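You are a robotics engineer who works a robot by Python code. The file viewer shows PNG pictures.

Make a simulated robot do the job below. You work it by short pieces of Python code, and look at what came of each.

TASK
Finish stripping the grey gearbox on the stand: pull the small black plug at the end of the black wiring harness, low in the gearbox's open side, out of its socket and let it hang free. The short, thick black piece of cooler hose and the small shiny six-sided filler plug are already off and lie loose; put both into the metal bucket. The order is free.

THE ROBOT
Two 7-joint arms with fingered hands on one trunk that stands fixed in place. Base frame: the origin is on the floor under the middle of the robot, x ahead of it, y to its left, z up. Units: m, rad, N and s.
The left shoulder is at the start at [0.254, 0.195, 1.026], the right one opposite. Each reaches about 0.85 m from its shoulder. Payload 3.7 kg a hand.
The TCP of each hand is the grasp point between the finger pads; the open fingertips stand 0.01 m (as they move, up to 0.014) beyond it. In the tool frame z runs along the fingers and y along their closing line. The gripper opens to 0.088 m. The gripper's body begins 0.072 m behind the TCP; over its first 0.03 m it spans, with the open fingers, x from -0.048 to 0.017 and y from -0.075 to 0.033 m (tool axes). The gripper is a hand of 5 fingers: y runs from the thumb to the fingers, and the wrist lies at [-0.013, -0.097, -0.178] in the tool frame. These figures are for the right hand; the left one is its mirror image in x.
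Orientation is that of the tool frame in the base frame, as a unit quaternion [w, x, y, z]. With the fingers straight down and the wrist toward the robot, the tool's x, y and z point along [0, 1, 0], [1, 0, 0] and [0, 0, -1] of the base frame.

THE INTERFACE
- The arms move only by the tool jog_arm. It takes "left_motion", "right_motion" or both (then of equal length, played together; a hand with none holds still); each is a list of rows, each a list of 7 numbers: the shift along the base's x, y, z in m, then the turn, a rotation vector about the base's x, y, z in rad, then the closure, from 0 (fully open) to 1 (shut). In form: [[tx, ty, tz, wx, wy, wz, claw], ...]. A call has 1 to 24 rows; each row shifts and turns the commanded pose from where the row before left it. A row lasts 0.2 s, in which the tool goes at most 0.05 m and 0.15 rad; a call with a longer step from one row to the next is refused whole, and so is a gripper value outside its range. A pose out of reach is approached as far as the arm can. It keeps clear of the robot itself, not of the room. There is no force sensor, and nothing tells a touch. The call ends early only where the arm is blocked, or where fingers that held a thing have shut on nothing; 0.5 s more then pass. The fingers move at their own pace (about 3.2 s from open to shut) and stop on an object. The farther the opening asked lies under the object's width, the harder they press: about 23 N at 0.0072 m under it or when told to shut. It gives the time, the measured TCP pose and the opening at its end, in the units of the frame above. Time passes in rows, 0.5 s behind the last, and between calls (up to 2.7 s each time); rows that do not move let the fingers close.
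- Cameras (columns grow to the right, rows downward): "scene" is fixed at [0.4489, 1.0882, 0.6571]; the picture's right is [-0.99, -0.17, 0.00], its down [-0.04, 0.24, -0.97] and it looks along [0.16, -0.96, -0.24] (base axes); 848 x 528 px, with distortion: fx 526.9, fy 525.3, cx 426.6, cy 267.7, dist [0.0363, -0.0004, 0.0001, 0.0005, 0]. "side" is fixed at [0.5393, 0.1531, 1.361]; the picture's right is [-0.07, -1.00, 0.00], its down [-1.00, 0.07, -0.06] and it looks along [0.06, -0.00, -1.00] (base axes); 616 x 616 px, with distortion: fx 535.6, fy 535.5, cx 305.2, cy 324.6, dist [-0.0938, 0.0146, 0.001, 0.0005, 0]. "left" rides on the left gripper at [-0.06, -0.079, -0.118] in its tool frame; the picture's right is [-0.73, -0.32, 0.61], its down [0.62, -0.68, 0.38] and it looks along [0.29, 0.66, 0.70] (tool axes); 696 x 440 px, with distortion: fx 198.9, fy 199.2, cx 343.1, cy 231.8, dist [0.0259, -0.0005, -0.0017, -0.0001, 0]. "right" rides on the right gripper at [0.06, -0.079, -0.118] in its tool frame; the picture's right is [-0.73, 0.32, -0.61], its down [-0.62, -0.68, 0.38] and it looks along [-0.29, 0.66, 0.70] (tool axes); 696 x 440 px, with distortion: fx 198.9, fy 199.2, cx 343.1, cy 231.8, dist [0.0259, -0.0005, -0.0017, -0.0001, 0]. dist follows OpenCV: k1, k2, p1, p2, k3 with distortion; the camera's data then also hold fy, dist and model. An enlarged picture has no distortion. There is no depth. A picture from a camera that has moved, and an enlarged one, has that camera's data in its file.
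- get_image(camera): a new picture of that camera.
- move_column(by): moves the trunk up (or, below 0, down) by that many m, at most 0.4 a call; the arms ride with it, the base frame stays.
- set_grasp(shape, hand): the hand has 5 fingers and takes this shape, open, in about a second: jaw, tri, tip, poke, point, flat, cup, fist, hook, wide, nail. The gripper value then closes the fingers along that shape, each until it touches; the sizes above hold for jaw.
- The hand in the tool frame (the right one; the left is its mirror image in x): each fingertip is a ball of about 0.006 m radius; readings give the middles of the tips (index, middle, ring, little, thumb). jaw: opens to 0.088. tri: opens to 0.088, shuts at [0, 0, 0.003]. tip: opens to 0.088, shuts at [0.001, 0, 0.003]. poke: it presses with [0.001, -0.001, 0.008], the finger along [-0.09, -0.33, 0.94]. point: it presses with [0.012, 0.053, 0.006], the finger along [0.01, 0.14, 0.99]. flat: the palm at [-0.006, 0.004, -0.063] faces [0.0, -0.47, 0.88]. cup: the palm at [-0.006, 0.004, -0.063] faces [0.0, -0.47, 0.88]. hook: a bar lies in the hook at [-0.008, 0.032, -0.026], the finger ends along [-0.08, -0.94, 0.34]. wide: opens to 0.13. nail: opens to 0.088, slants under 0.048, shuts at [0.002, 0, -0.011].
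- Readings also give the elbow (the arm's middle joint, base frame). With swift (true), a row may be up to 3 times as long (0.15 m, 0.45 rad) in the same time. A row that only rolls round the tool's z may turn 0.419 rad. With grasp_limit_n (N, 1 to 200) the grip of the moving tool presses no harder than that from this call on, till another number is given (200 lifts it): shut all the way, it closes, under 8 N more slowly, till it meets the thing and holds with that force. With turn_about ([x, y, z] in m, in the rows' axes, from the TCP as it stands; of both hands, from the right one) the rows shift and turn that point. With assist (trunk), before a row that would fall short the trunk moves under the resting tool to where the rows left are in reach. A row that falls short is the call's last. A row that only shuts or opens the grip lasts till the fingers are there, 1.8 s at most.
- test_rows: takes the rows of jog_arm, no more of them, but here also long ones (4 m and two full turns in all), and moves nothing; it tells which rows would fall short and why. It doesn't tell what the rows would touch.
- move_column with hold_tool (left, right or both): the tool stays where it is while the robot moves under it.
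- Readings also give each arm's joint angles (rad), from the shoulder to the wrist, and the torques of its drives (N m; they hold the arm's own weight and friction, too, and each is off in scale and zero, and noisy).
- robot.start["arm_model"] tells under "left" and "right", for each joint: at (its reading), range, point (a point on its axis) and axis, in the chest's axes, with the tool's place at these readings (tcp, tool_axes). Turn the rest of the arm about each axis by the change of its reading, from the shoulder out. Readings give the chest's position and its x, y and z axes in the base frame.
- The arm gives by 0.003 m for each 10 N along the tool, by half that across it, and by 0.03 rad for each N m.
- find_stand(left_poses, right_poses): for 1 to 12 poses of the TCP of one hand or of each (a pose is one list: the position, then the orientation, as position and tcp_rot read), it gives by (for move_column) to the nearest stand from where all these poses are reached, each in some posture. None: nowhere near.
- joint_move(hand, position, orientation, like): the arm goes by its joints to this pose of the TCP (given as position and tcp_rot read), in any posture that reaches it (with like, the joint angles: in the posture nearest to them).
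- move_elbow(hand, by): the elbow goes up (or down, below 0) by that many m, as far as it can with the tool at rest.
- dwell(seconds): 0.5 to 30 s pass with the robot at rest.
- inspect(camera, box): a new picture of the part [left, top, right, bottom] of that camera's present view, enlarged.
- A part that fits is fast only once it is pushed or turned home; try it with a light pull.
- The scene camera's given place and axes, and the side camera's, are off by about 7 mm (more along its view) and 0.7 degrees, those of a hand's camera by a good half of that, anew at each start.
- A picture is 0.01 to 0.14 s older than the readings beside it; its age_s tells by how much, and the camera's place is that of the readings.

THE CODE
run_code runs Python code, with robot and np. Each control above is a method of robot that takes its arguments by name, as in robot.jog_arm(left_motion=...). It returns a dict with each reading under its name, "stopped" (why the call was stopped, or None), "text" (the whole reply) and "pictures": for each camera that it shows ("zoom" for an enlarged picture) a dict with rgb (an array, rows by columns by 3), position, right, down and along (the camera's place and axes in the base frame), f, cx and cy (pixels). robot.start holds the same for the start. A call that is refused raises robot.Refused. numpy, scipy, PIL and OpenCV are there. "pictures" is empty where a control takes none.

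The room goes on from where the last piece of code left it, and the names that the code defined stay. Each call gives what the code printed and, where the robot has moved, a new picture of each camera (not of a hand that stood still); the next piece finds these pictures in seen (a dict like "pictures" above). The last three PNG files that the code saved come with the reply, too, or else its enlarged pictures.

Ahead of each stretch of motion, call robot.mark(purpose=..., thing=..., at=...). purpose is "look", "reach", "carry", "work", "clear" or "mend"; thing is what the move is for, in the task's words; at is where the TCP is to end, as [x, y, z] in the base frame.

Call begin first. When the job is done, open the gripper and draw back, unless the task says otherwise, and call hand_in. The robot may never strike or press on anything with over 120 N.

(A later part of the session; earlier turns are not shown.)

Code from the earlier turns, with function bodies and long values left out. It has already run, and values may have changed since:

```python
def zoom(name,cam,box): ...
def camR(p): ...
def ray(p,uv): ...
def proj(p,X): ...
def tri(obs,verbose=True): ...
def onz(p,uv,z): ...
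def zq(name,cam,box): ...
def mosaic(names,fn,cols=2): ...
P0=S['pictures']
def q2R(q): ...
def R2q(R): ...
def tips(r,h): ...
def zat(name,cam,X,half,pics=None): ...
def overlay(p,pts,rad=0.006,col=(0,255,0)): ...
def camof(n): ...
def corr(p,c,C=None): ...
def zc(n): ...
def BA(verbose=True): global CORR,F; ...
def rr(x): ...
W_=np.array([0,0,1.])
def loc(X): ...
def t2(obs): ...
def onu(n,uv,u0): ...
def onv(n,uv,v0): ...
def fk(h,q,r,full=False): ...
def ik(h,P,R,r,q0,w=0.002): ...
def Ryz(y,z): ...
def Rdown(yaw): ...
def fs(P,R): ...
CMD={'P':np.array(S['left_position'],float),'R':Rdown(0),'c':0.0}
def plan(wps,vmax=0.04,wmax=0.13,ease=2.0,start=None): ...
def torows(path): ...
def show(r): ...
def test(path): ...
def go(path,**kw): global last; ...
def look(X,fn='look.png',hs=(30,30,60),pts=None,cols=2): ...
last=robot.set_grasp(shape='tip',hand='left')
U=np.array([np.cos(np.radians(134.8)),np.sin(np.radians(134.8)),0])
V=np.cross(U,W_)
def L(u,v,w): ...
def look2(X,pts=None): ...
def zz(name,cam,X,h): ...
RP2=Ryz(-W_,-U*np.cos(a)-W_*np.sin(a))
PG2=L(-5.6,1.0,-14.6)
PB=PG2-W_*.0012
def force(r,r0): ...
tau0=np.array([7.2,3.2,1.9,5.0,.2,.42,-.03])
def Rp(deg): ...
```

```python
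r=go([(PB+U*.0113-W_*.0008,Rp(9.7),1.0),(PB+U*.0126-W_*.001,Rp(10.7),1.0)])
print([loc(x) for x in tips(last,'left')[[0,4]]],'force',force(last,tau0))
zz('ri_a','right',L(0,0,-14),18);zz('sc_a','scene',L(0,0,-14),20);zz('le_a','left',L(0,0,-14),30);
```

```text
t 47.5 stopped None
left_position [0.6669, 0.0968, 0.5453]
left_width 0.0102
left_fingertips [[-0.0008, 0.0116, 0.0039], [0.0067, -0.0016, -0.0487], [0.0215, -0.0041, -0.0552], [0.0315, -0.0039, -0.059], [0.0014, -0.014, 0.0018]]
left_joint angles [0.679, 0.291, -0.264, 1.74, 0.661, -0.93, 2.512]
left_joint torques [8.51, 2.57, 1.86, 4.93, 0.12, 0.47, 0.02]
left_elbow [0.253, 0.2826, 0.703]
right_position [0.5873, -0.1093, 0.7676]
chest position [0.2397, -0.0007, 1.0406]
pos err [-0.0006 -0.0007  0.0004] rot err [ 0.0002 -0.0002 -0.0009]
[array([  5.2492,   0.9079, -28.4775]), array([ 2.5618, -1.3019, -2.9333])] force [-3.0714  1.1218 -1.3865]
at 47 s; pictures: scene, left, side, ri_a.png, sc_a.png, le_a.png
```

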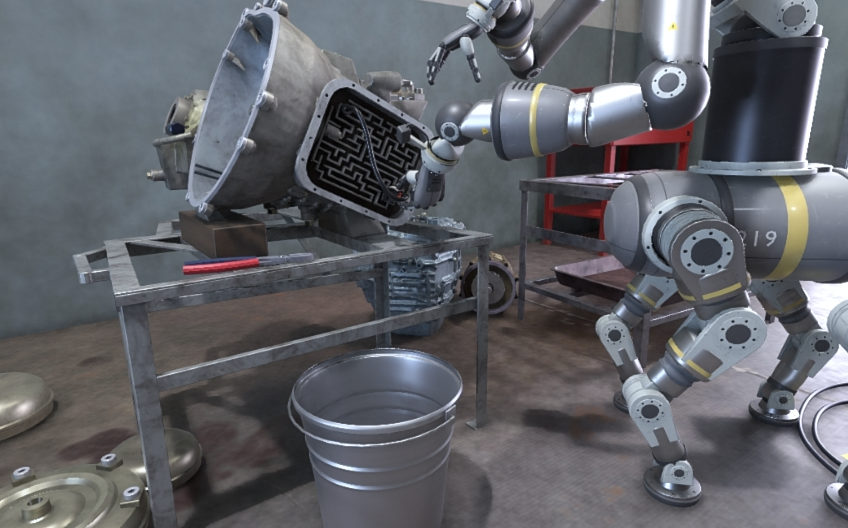

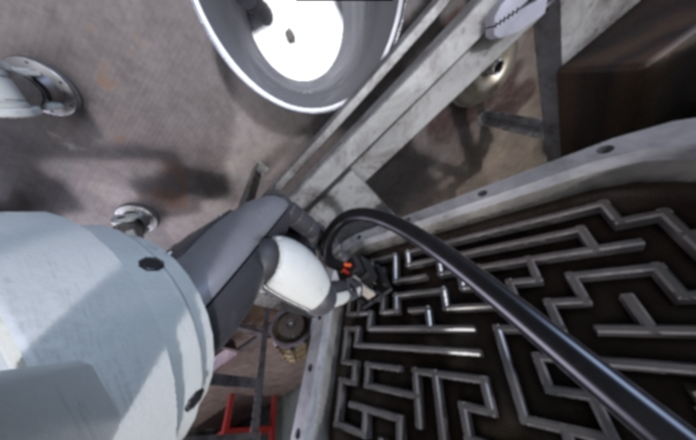

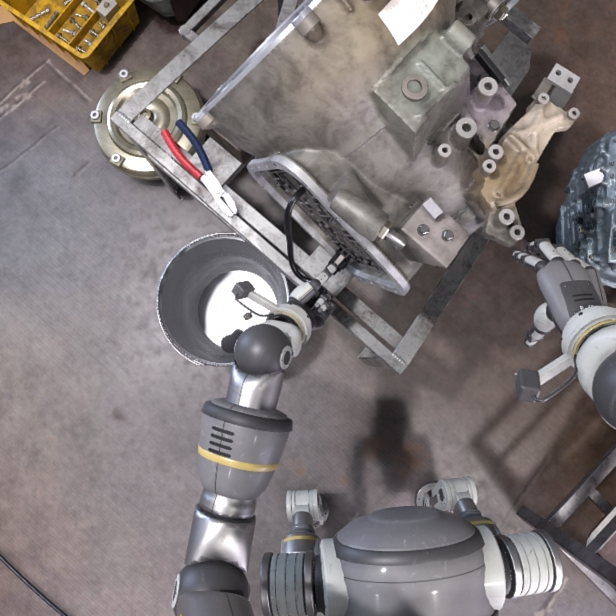

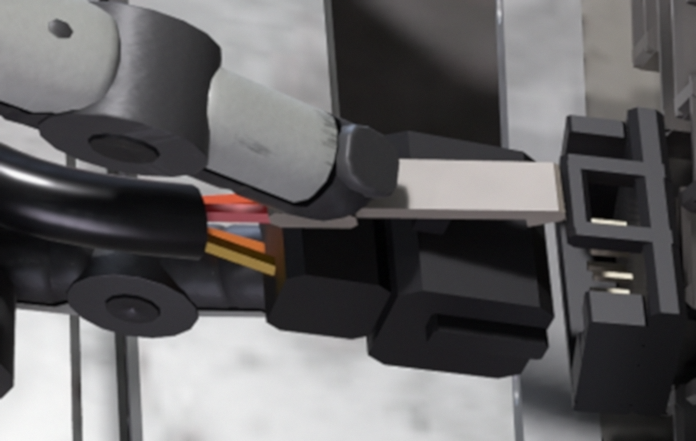

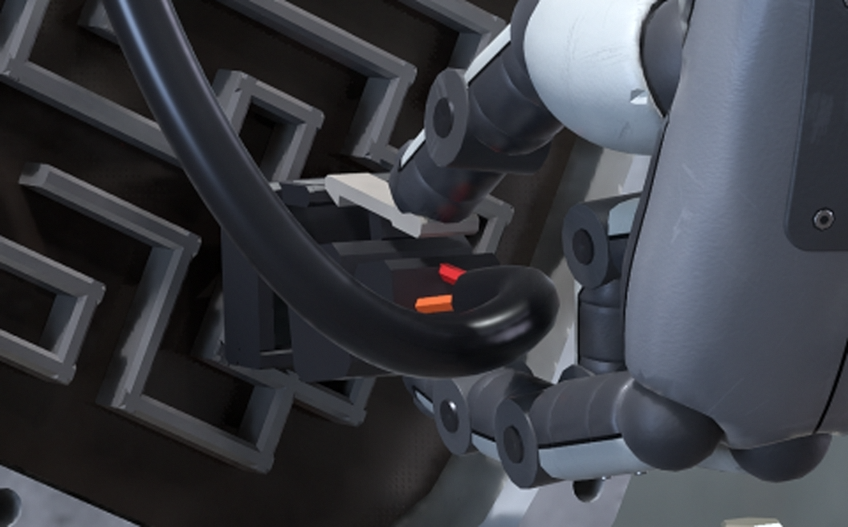

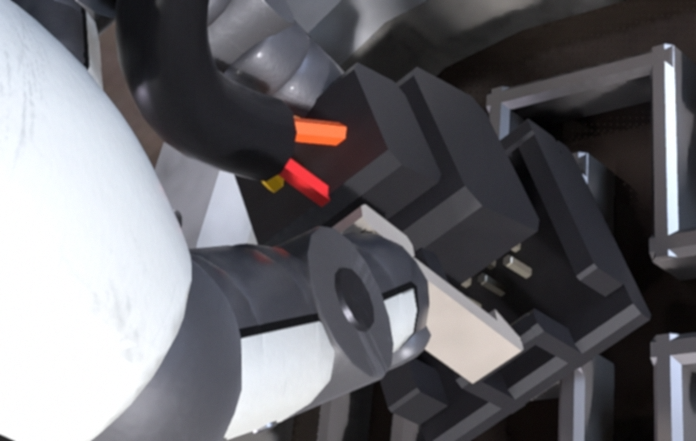

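```python
PH=L(38,40,-38)
robot.mark(purpose='carry',thing='small black plug of the wiring harness',at=PH.tolist())
path=plan([(L(25,4,-18),Rp(10.7),1.0),(PH,Rp(14),1.0)],vmax=.014,ease=1.5)
r=go(path,grasp_limit_n=12)
print([loc(x) for x in tips(last,'left')[[0,4]]],'force',force(last,tau0))
zz('ri_a','right',L(20,30,-25),50);zz('sc_a','scene',L(20,40,20),80);zz('le_a','left',PH,80);
```

```text
t 49.1 stopped None
left_position [0.6728, 0.1463, 0.5248]
left_width 0.0123
left_fingertips [[-0.0011, 0.0113, 0.0039], [0.0067, -0.0016, -0.0487], [0.0215, -0.0041, -0.0552], [0.0315, -0.0039, -0.059], [0.0011, -0.018, 0.003]]
left_joint angles [0.702, 0.361, -0.223, 1.653, 0.757, -0.934, 2.433]
left_joint torques [7.66, 6.38, 2.79, 4.43, 0.18, 0.38, -0.04]
left_elbow [0.2606, 0.3072, 0.7128]
right_position [0.5874, -0.1093, 0.7676]
chest position [0.2397, -0.0007, 1.0407]
pos err [-0.0005 -0.0007  0.0011] rot err [-0.0019 -0.0045 -0.0034]
[array([ 36.7865,  40.2899, -48.7562]), array([ 30.7094,  38.0164, -20.085 ])] force [3.8236 1.419  1.1839]
at 49 s; pictures: scene, left, side, ri_a.png, sc_a.png, le_a.png
```

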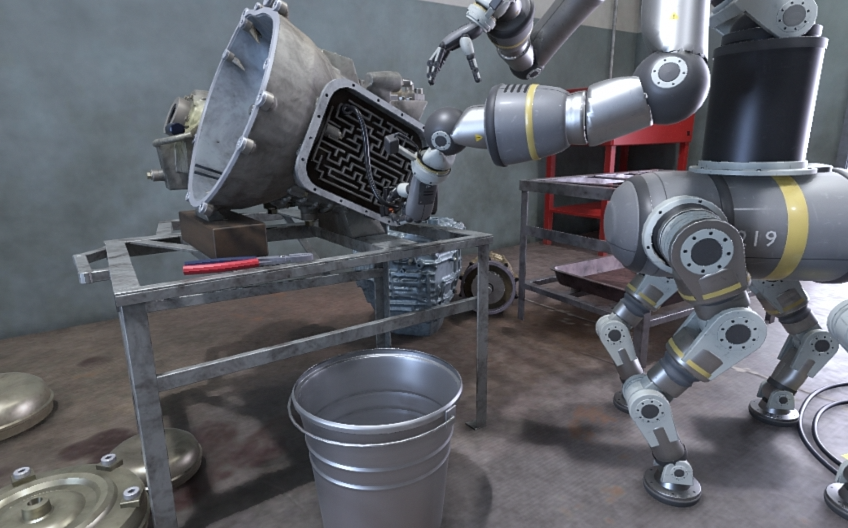

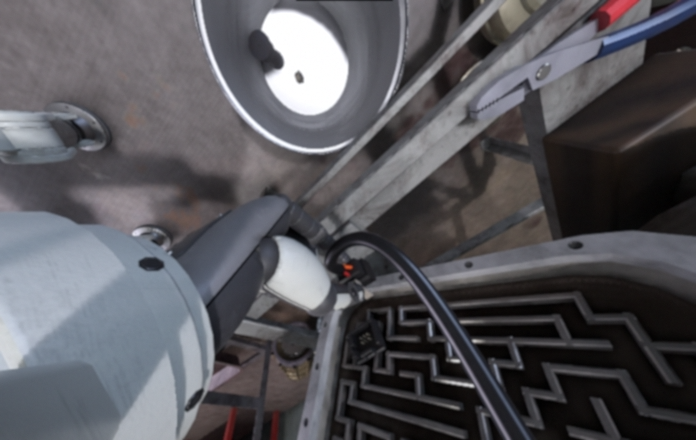

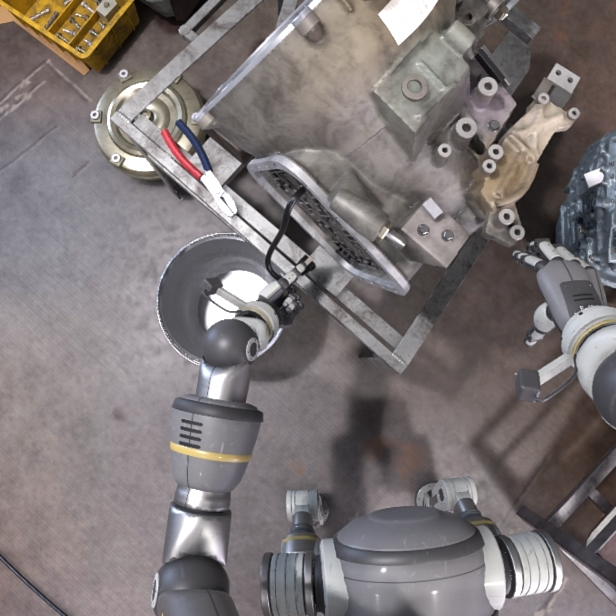

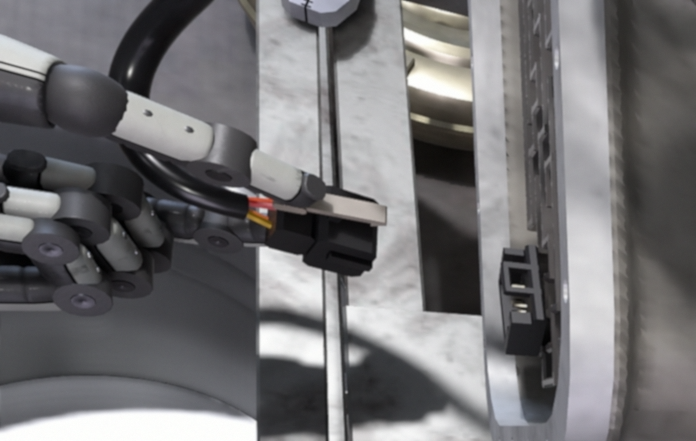

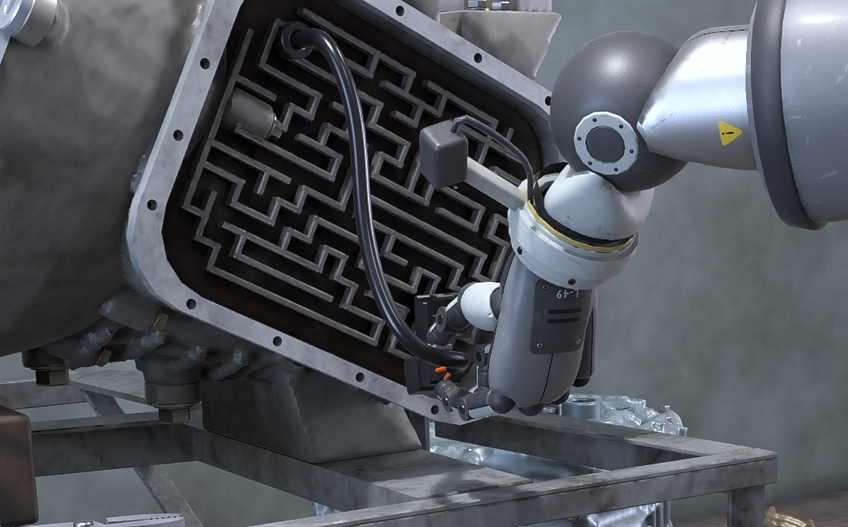

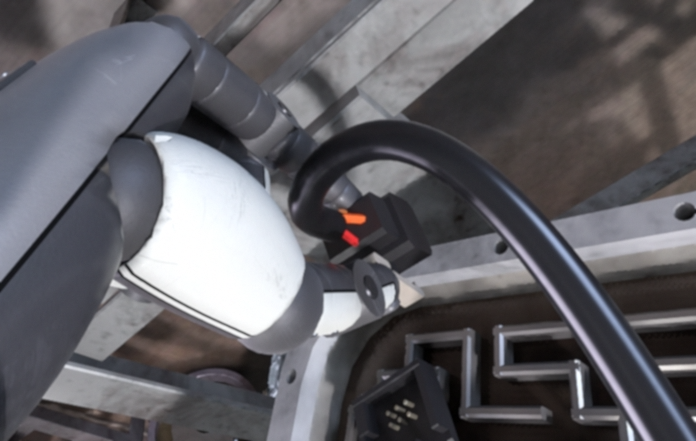

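```python
PE=L(135,20,-15)
robot.mark(purpose='clear',thing='small black plug of the wiring harness',at=PE.tolist())
r=go([(PH,CMD['R'],.45)])
zz('ri_a','right',L(20,30,-25),50);zz('sc_a','scene',L(20,40,20),80);zz('le_a','left',PH,80);
```

```text
t 51.0 stopped None
left_position [0.6724, 0.1469, 0.5234]
left_width 0.048
left_fingertips [[-0.0001, 0.0302, 0.0028], [0.0076, -0.003, -0.0395], [0.0211, -0.006, -0.0471], [0.0308, -0.0061, -0.0528], [0.0003, -0.0312, 0.0014]]
left_joint angles [0.702, 0.361, -0.223, 1.651, 0.759, -0.934, 2.431]
left_joint torques [8.16, 5.54, 2.59, 4.81, 0.25, 0.42, -0.04]
left_elbow [0.2606, 0.3072, 0.7128]
right_position [0.5874, -0.1093, 0.7676]
chest position [0.2398, -0.0007, 1.0407]
pos err [-0.0009 -0.0001 -0.0003] rot err [-0.0024 -0.0034 -0.0019]
at 51 s; pictures: scene, left, side, ri_a.png, sc_a.png, le_a.png
```

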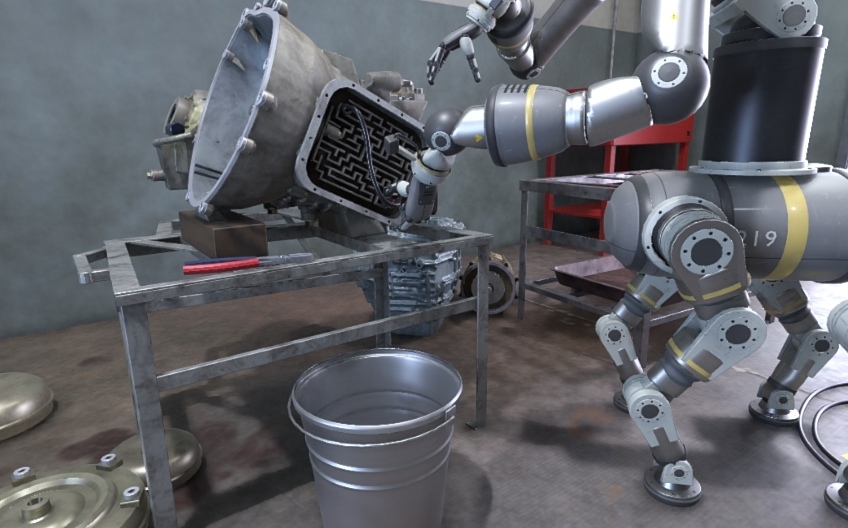

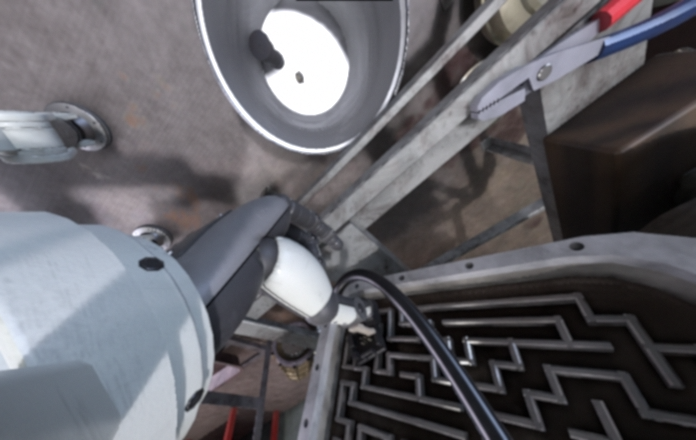

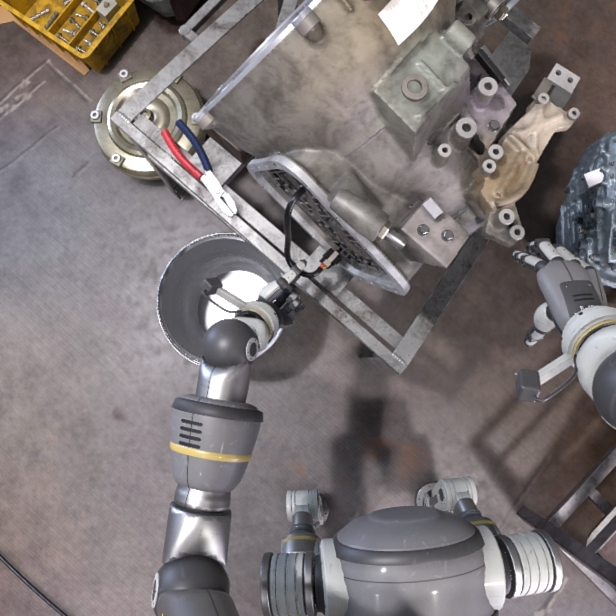

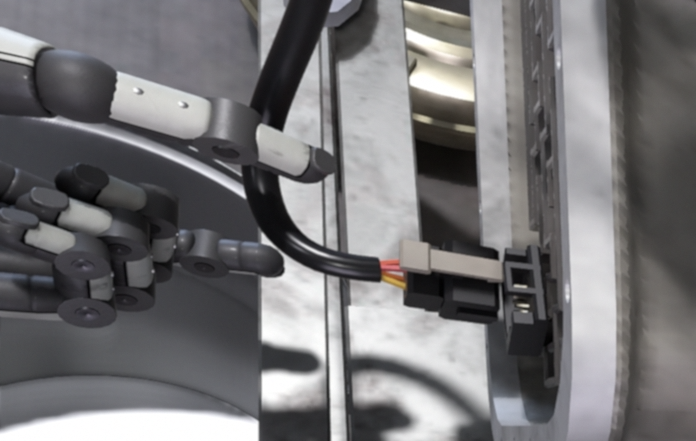

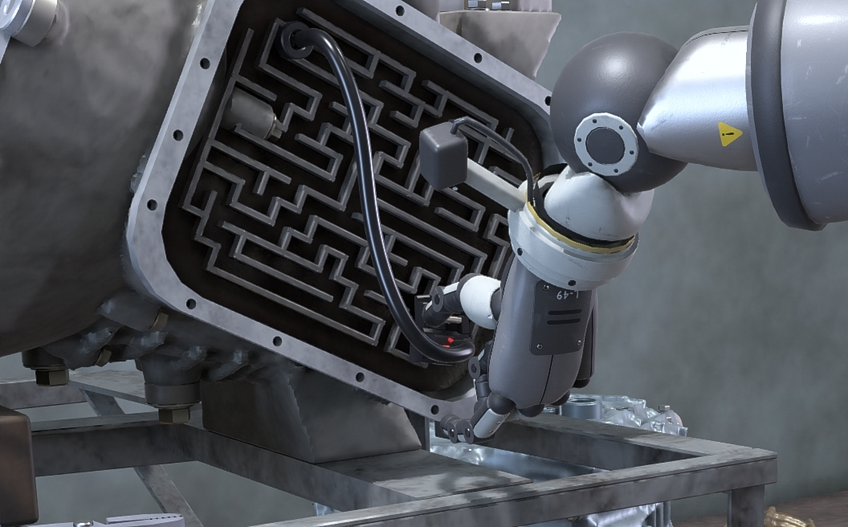

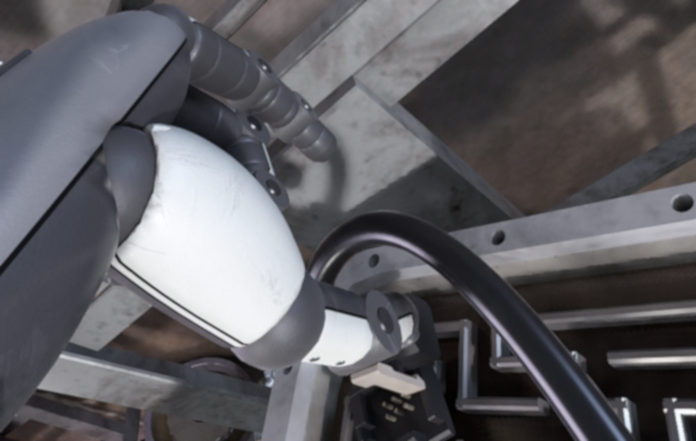

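```python
zz('ri_a','right',L(-3,3,-18),20);zz('sc_a','scene',L(5,5,-18),26);zz('si_a','side',L(5,10,-14),32);
```

```text
at 51 s; pictures: ri_a.png, sc_a.png, si_a.png
```

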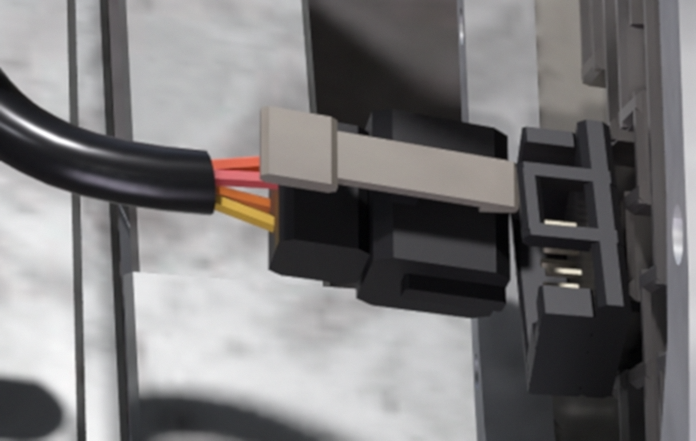

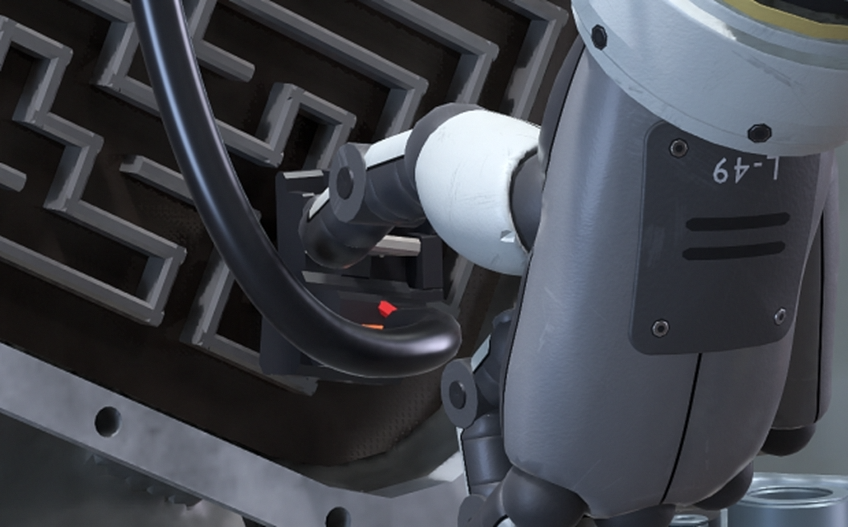

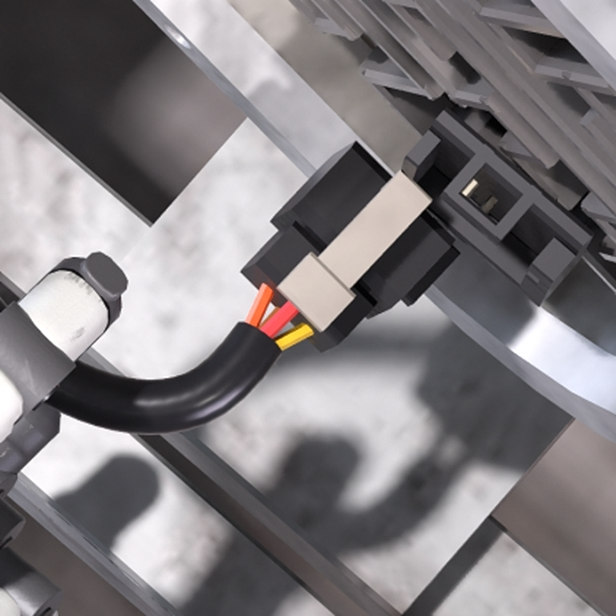

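```python
t2([('si_a',(401,171)),('ri_a',(517,163))]);t2([('si_a',(430,201)),('ri_a',(516,204))]);t2([('si_a',(277,290)),('ri_a',(262,108))]);t2([('si_a',(318,332)),('ri_a',(262,173)),('sc_a',(420,239))])
path=plan([(L(62,34,-33),Rp(14),.3),(PE,Rp(14),0.)],vmax=.02,ease=2.5)
r=go(path)
zz('ri_a','right',L(-3,3,-18),20);zz('sc_a','scene',L(5,5,-18),26);zz('si_a','side',L(5,10,-14),32);
```

```text
[0.6979 0.0859 0.5454] res mm [np.float64(0.1), np.float64(0.1)]
   loc [-22.6354  14.3902 -16.2057]
[0.6927 0.0815 0.5448] res mm [np.float64(0.1), np.float64(0.1)]
   loc [-22.1174   7.6795 -16.8191]
[0.6795 0.1075 0.5485] res mm [np.float64(0.2), np.float64(0.2)]
   loc [  5.6314  16.5754 -13.142 ]
[0.6722 0.101  0.5479] res mm [np.float64(0.5), np.float64(0.5), np.float64(0.2)]
   loc [  6.1824   6.8645 -13.7661]
t 53.0 stopped None
left_position [0.5909, 0.2017, 0.5472]
left_width 0.0797
left_fingertips [[0.0003, 0.0459, 0.0029], [0.0076, -0.003, -0.0395], [0.0211, -0.006, -0.0471], [0.0301, -0.0067, -0.0522], [0.0011, -0.0497, 0.0008]]
left_joint angles [0.414, 0.518, -0.089, 1.901, 0.885, -0.902, 2.412]
left_joint torques [2.88, 8.09, 3.25, 4.62, 0.27, 0.45, -0.07]
left_elbow [0.1808, 0.3599, 0.7432]
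right_position [0.5874, -0.1093, 0.7676]
chest position [0.2399, -0.0007, 1.0404]
pos err [0.0001 0.     0.0005] rot err [-0.0034 -0.0051 -0.0039]
at 57 s; pictures: scene, left, side, ri_a.png, sc_a.png, si_a.png
```

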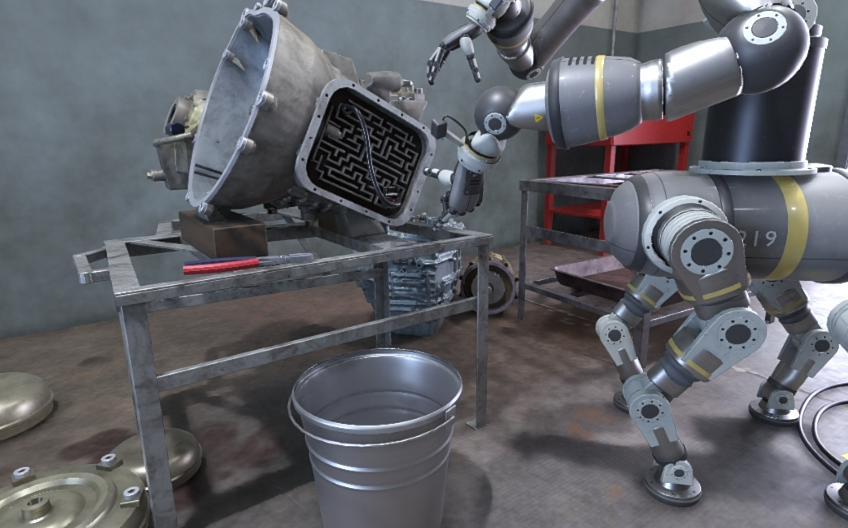

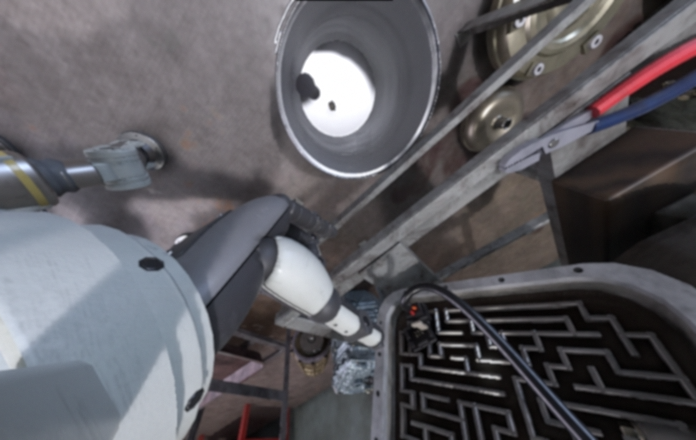

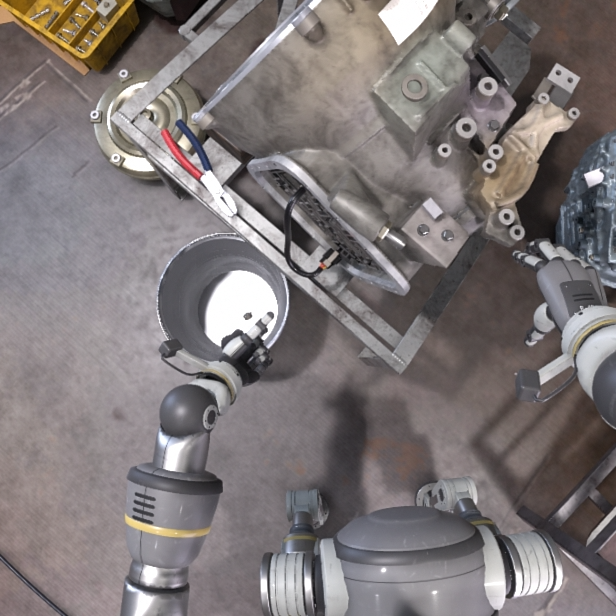

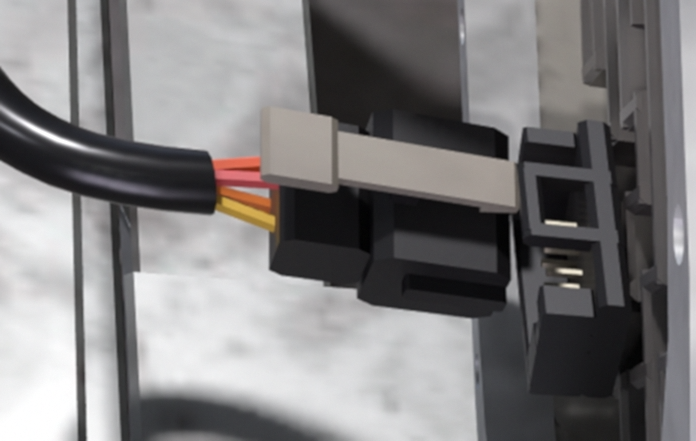

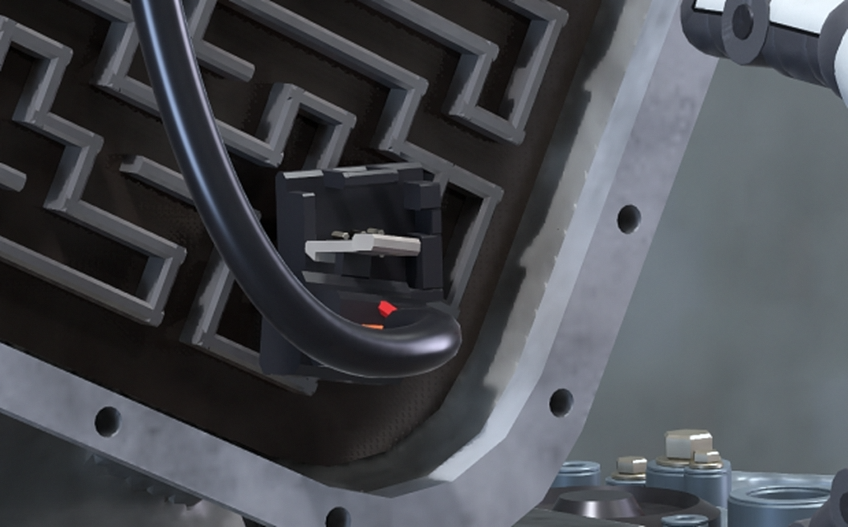

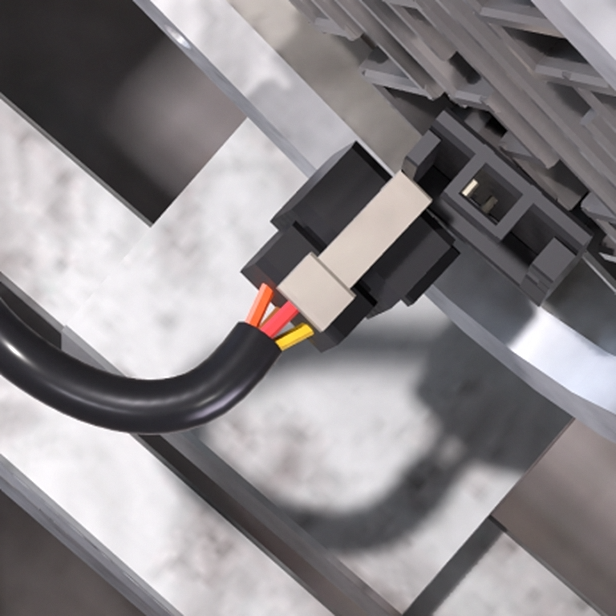

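```python
zz('ri_b','right',L(-20,3,-22),12);zz('si_b2','side',L(-18,5,-22),18);zz('le_b3','left',L(-15,5,-22),26);
```

```text
at 61 s; pictures: ri_b.png, si_b2.png, le_b3.png
```

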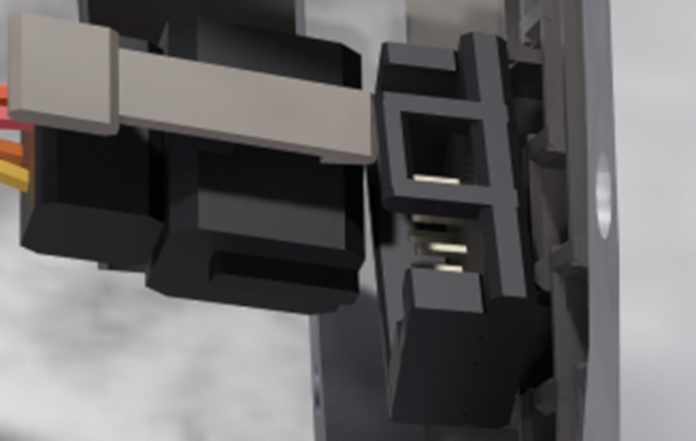

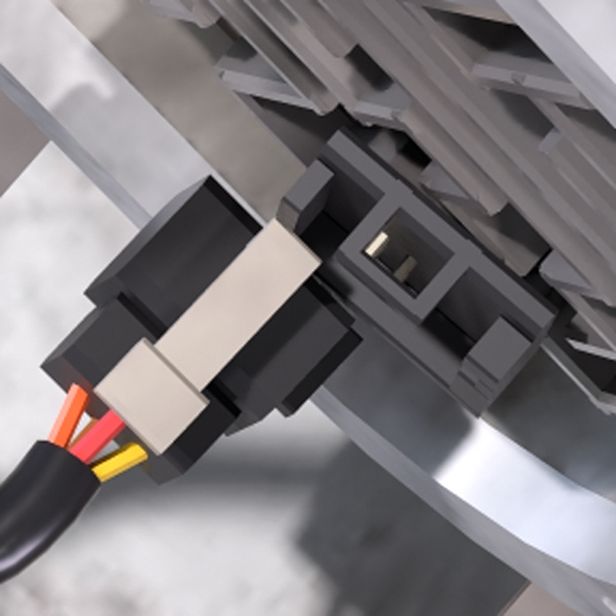

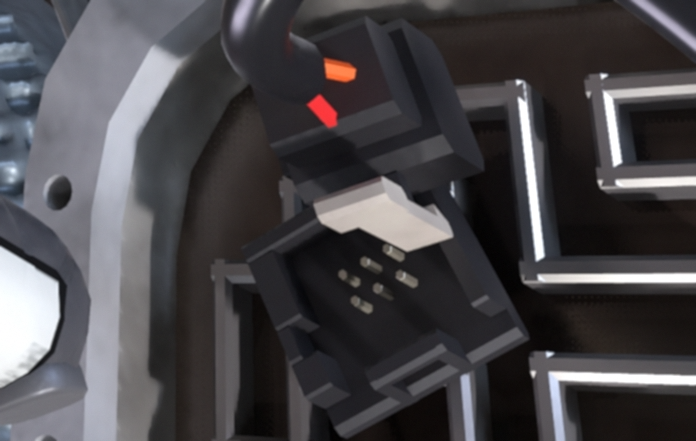

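```python
zoom('si_bk','side',[175,245,300,370]);zoom('le_bk','left',[270,10,430,160])
a=P0['side']['rgb'];b=robot.get_image(camera='side')['pictures']['side']['rgb'];mosaic([a,b],'cmp.png')
```

```text
si_bk {'position': array([0.5393, 0.1531, 1.361 ]), 'right': array([-0.0706, -0.9975,  0.    ]), 'down': array([-0.9957,  0.0705, -0.0604]), 'along': array([ 0.0602, -0.0043, -0.9982]), 'f': 2616.6, 'cx': 641.3, 'cy': 392.5, 'age_s': 0.05, 'rgb': (616, 616, 3)}
le_bk {'position': array([0.5657, 0.3117, 0.6516]), 'right': array([0.9846, 0.0366, 0.1708]), 'down': array([-0.0682, -0.8194,  0.569 ]), 'along': array([ 0.1608, -0.572 , -0.8044]), 'f': 612.6, 'cx': 326.9, 'cy': 659.0, 'age_s': 0.05, 'rgb': (441, 696, 3)}
at 65 s; pictures: si_bk.png, le_bk.png, cmp.png
```

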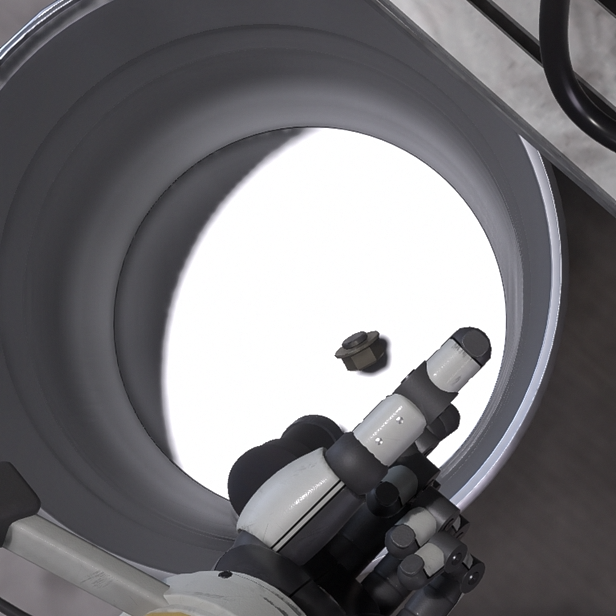

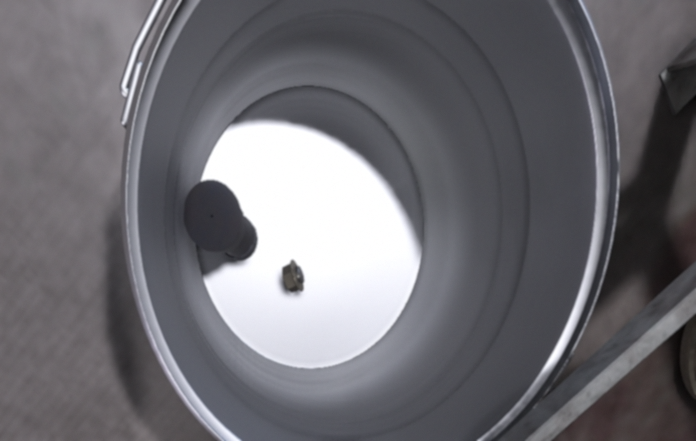

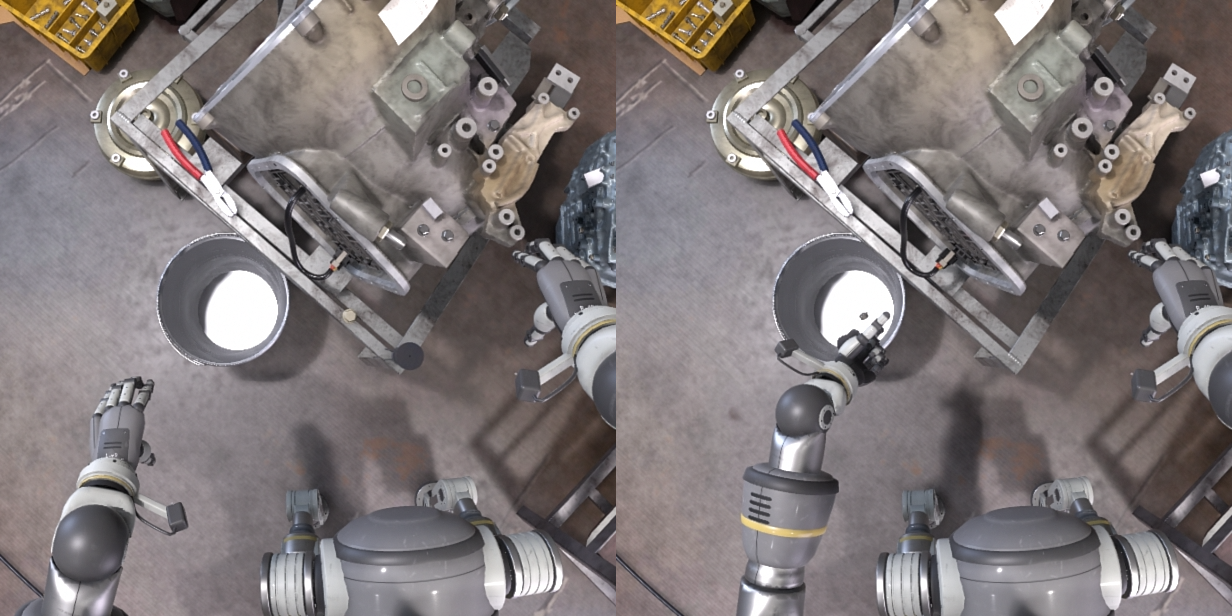

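Request:
hand_in()

```text
Handed in.
```

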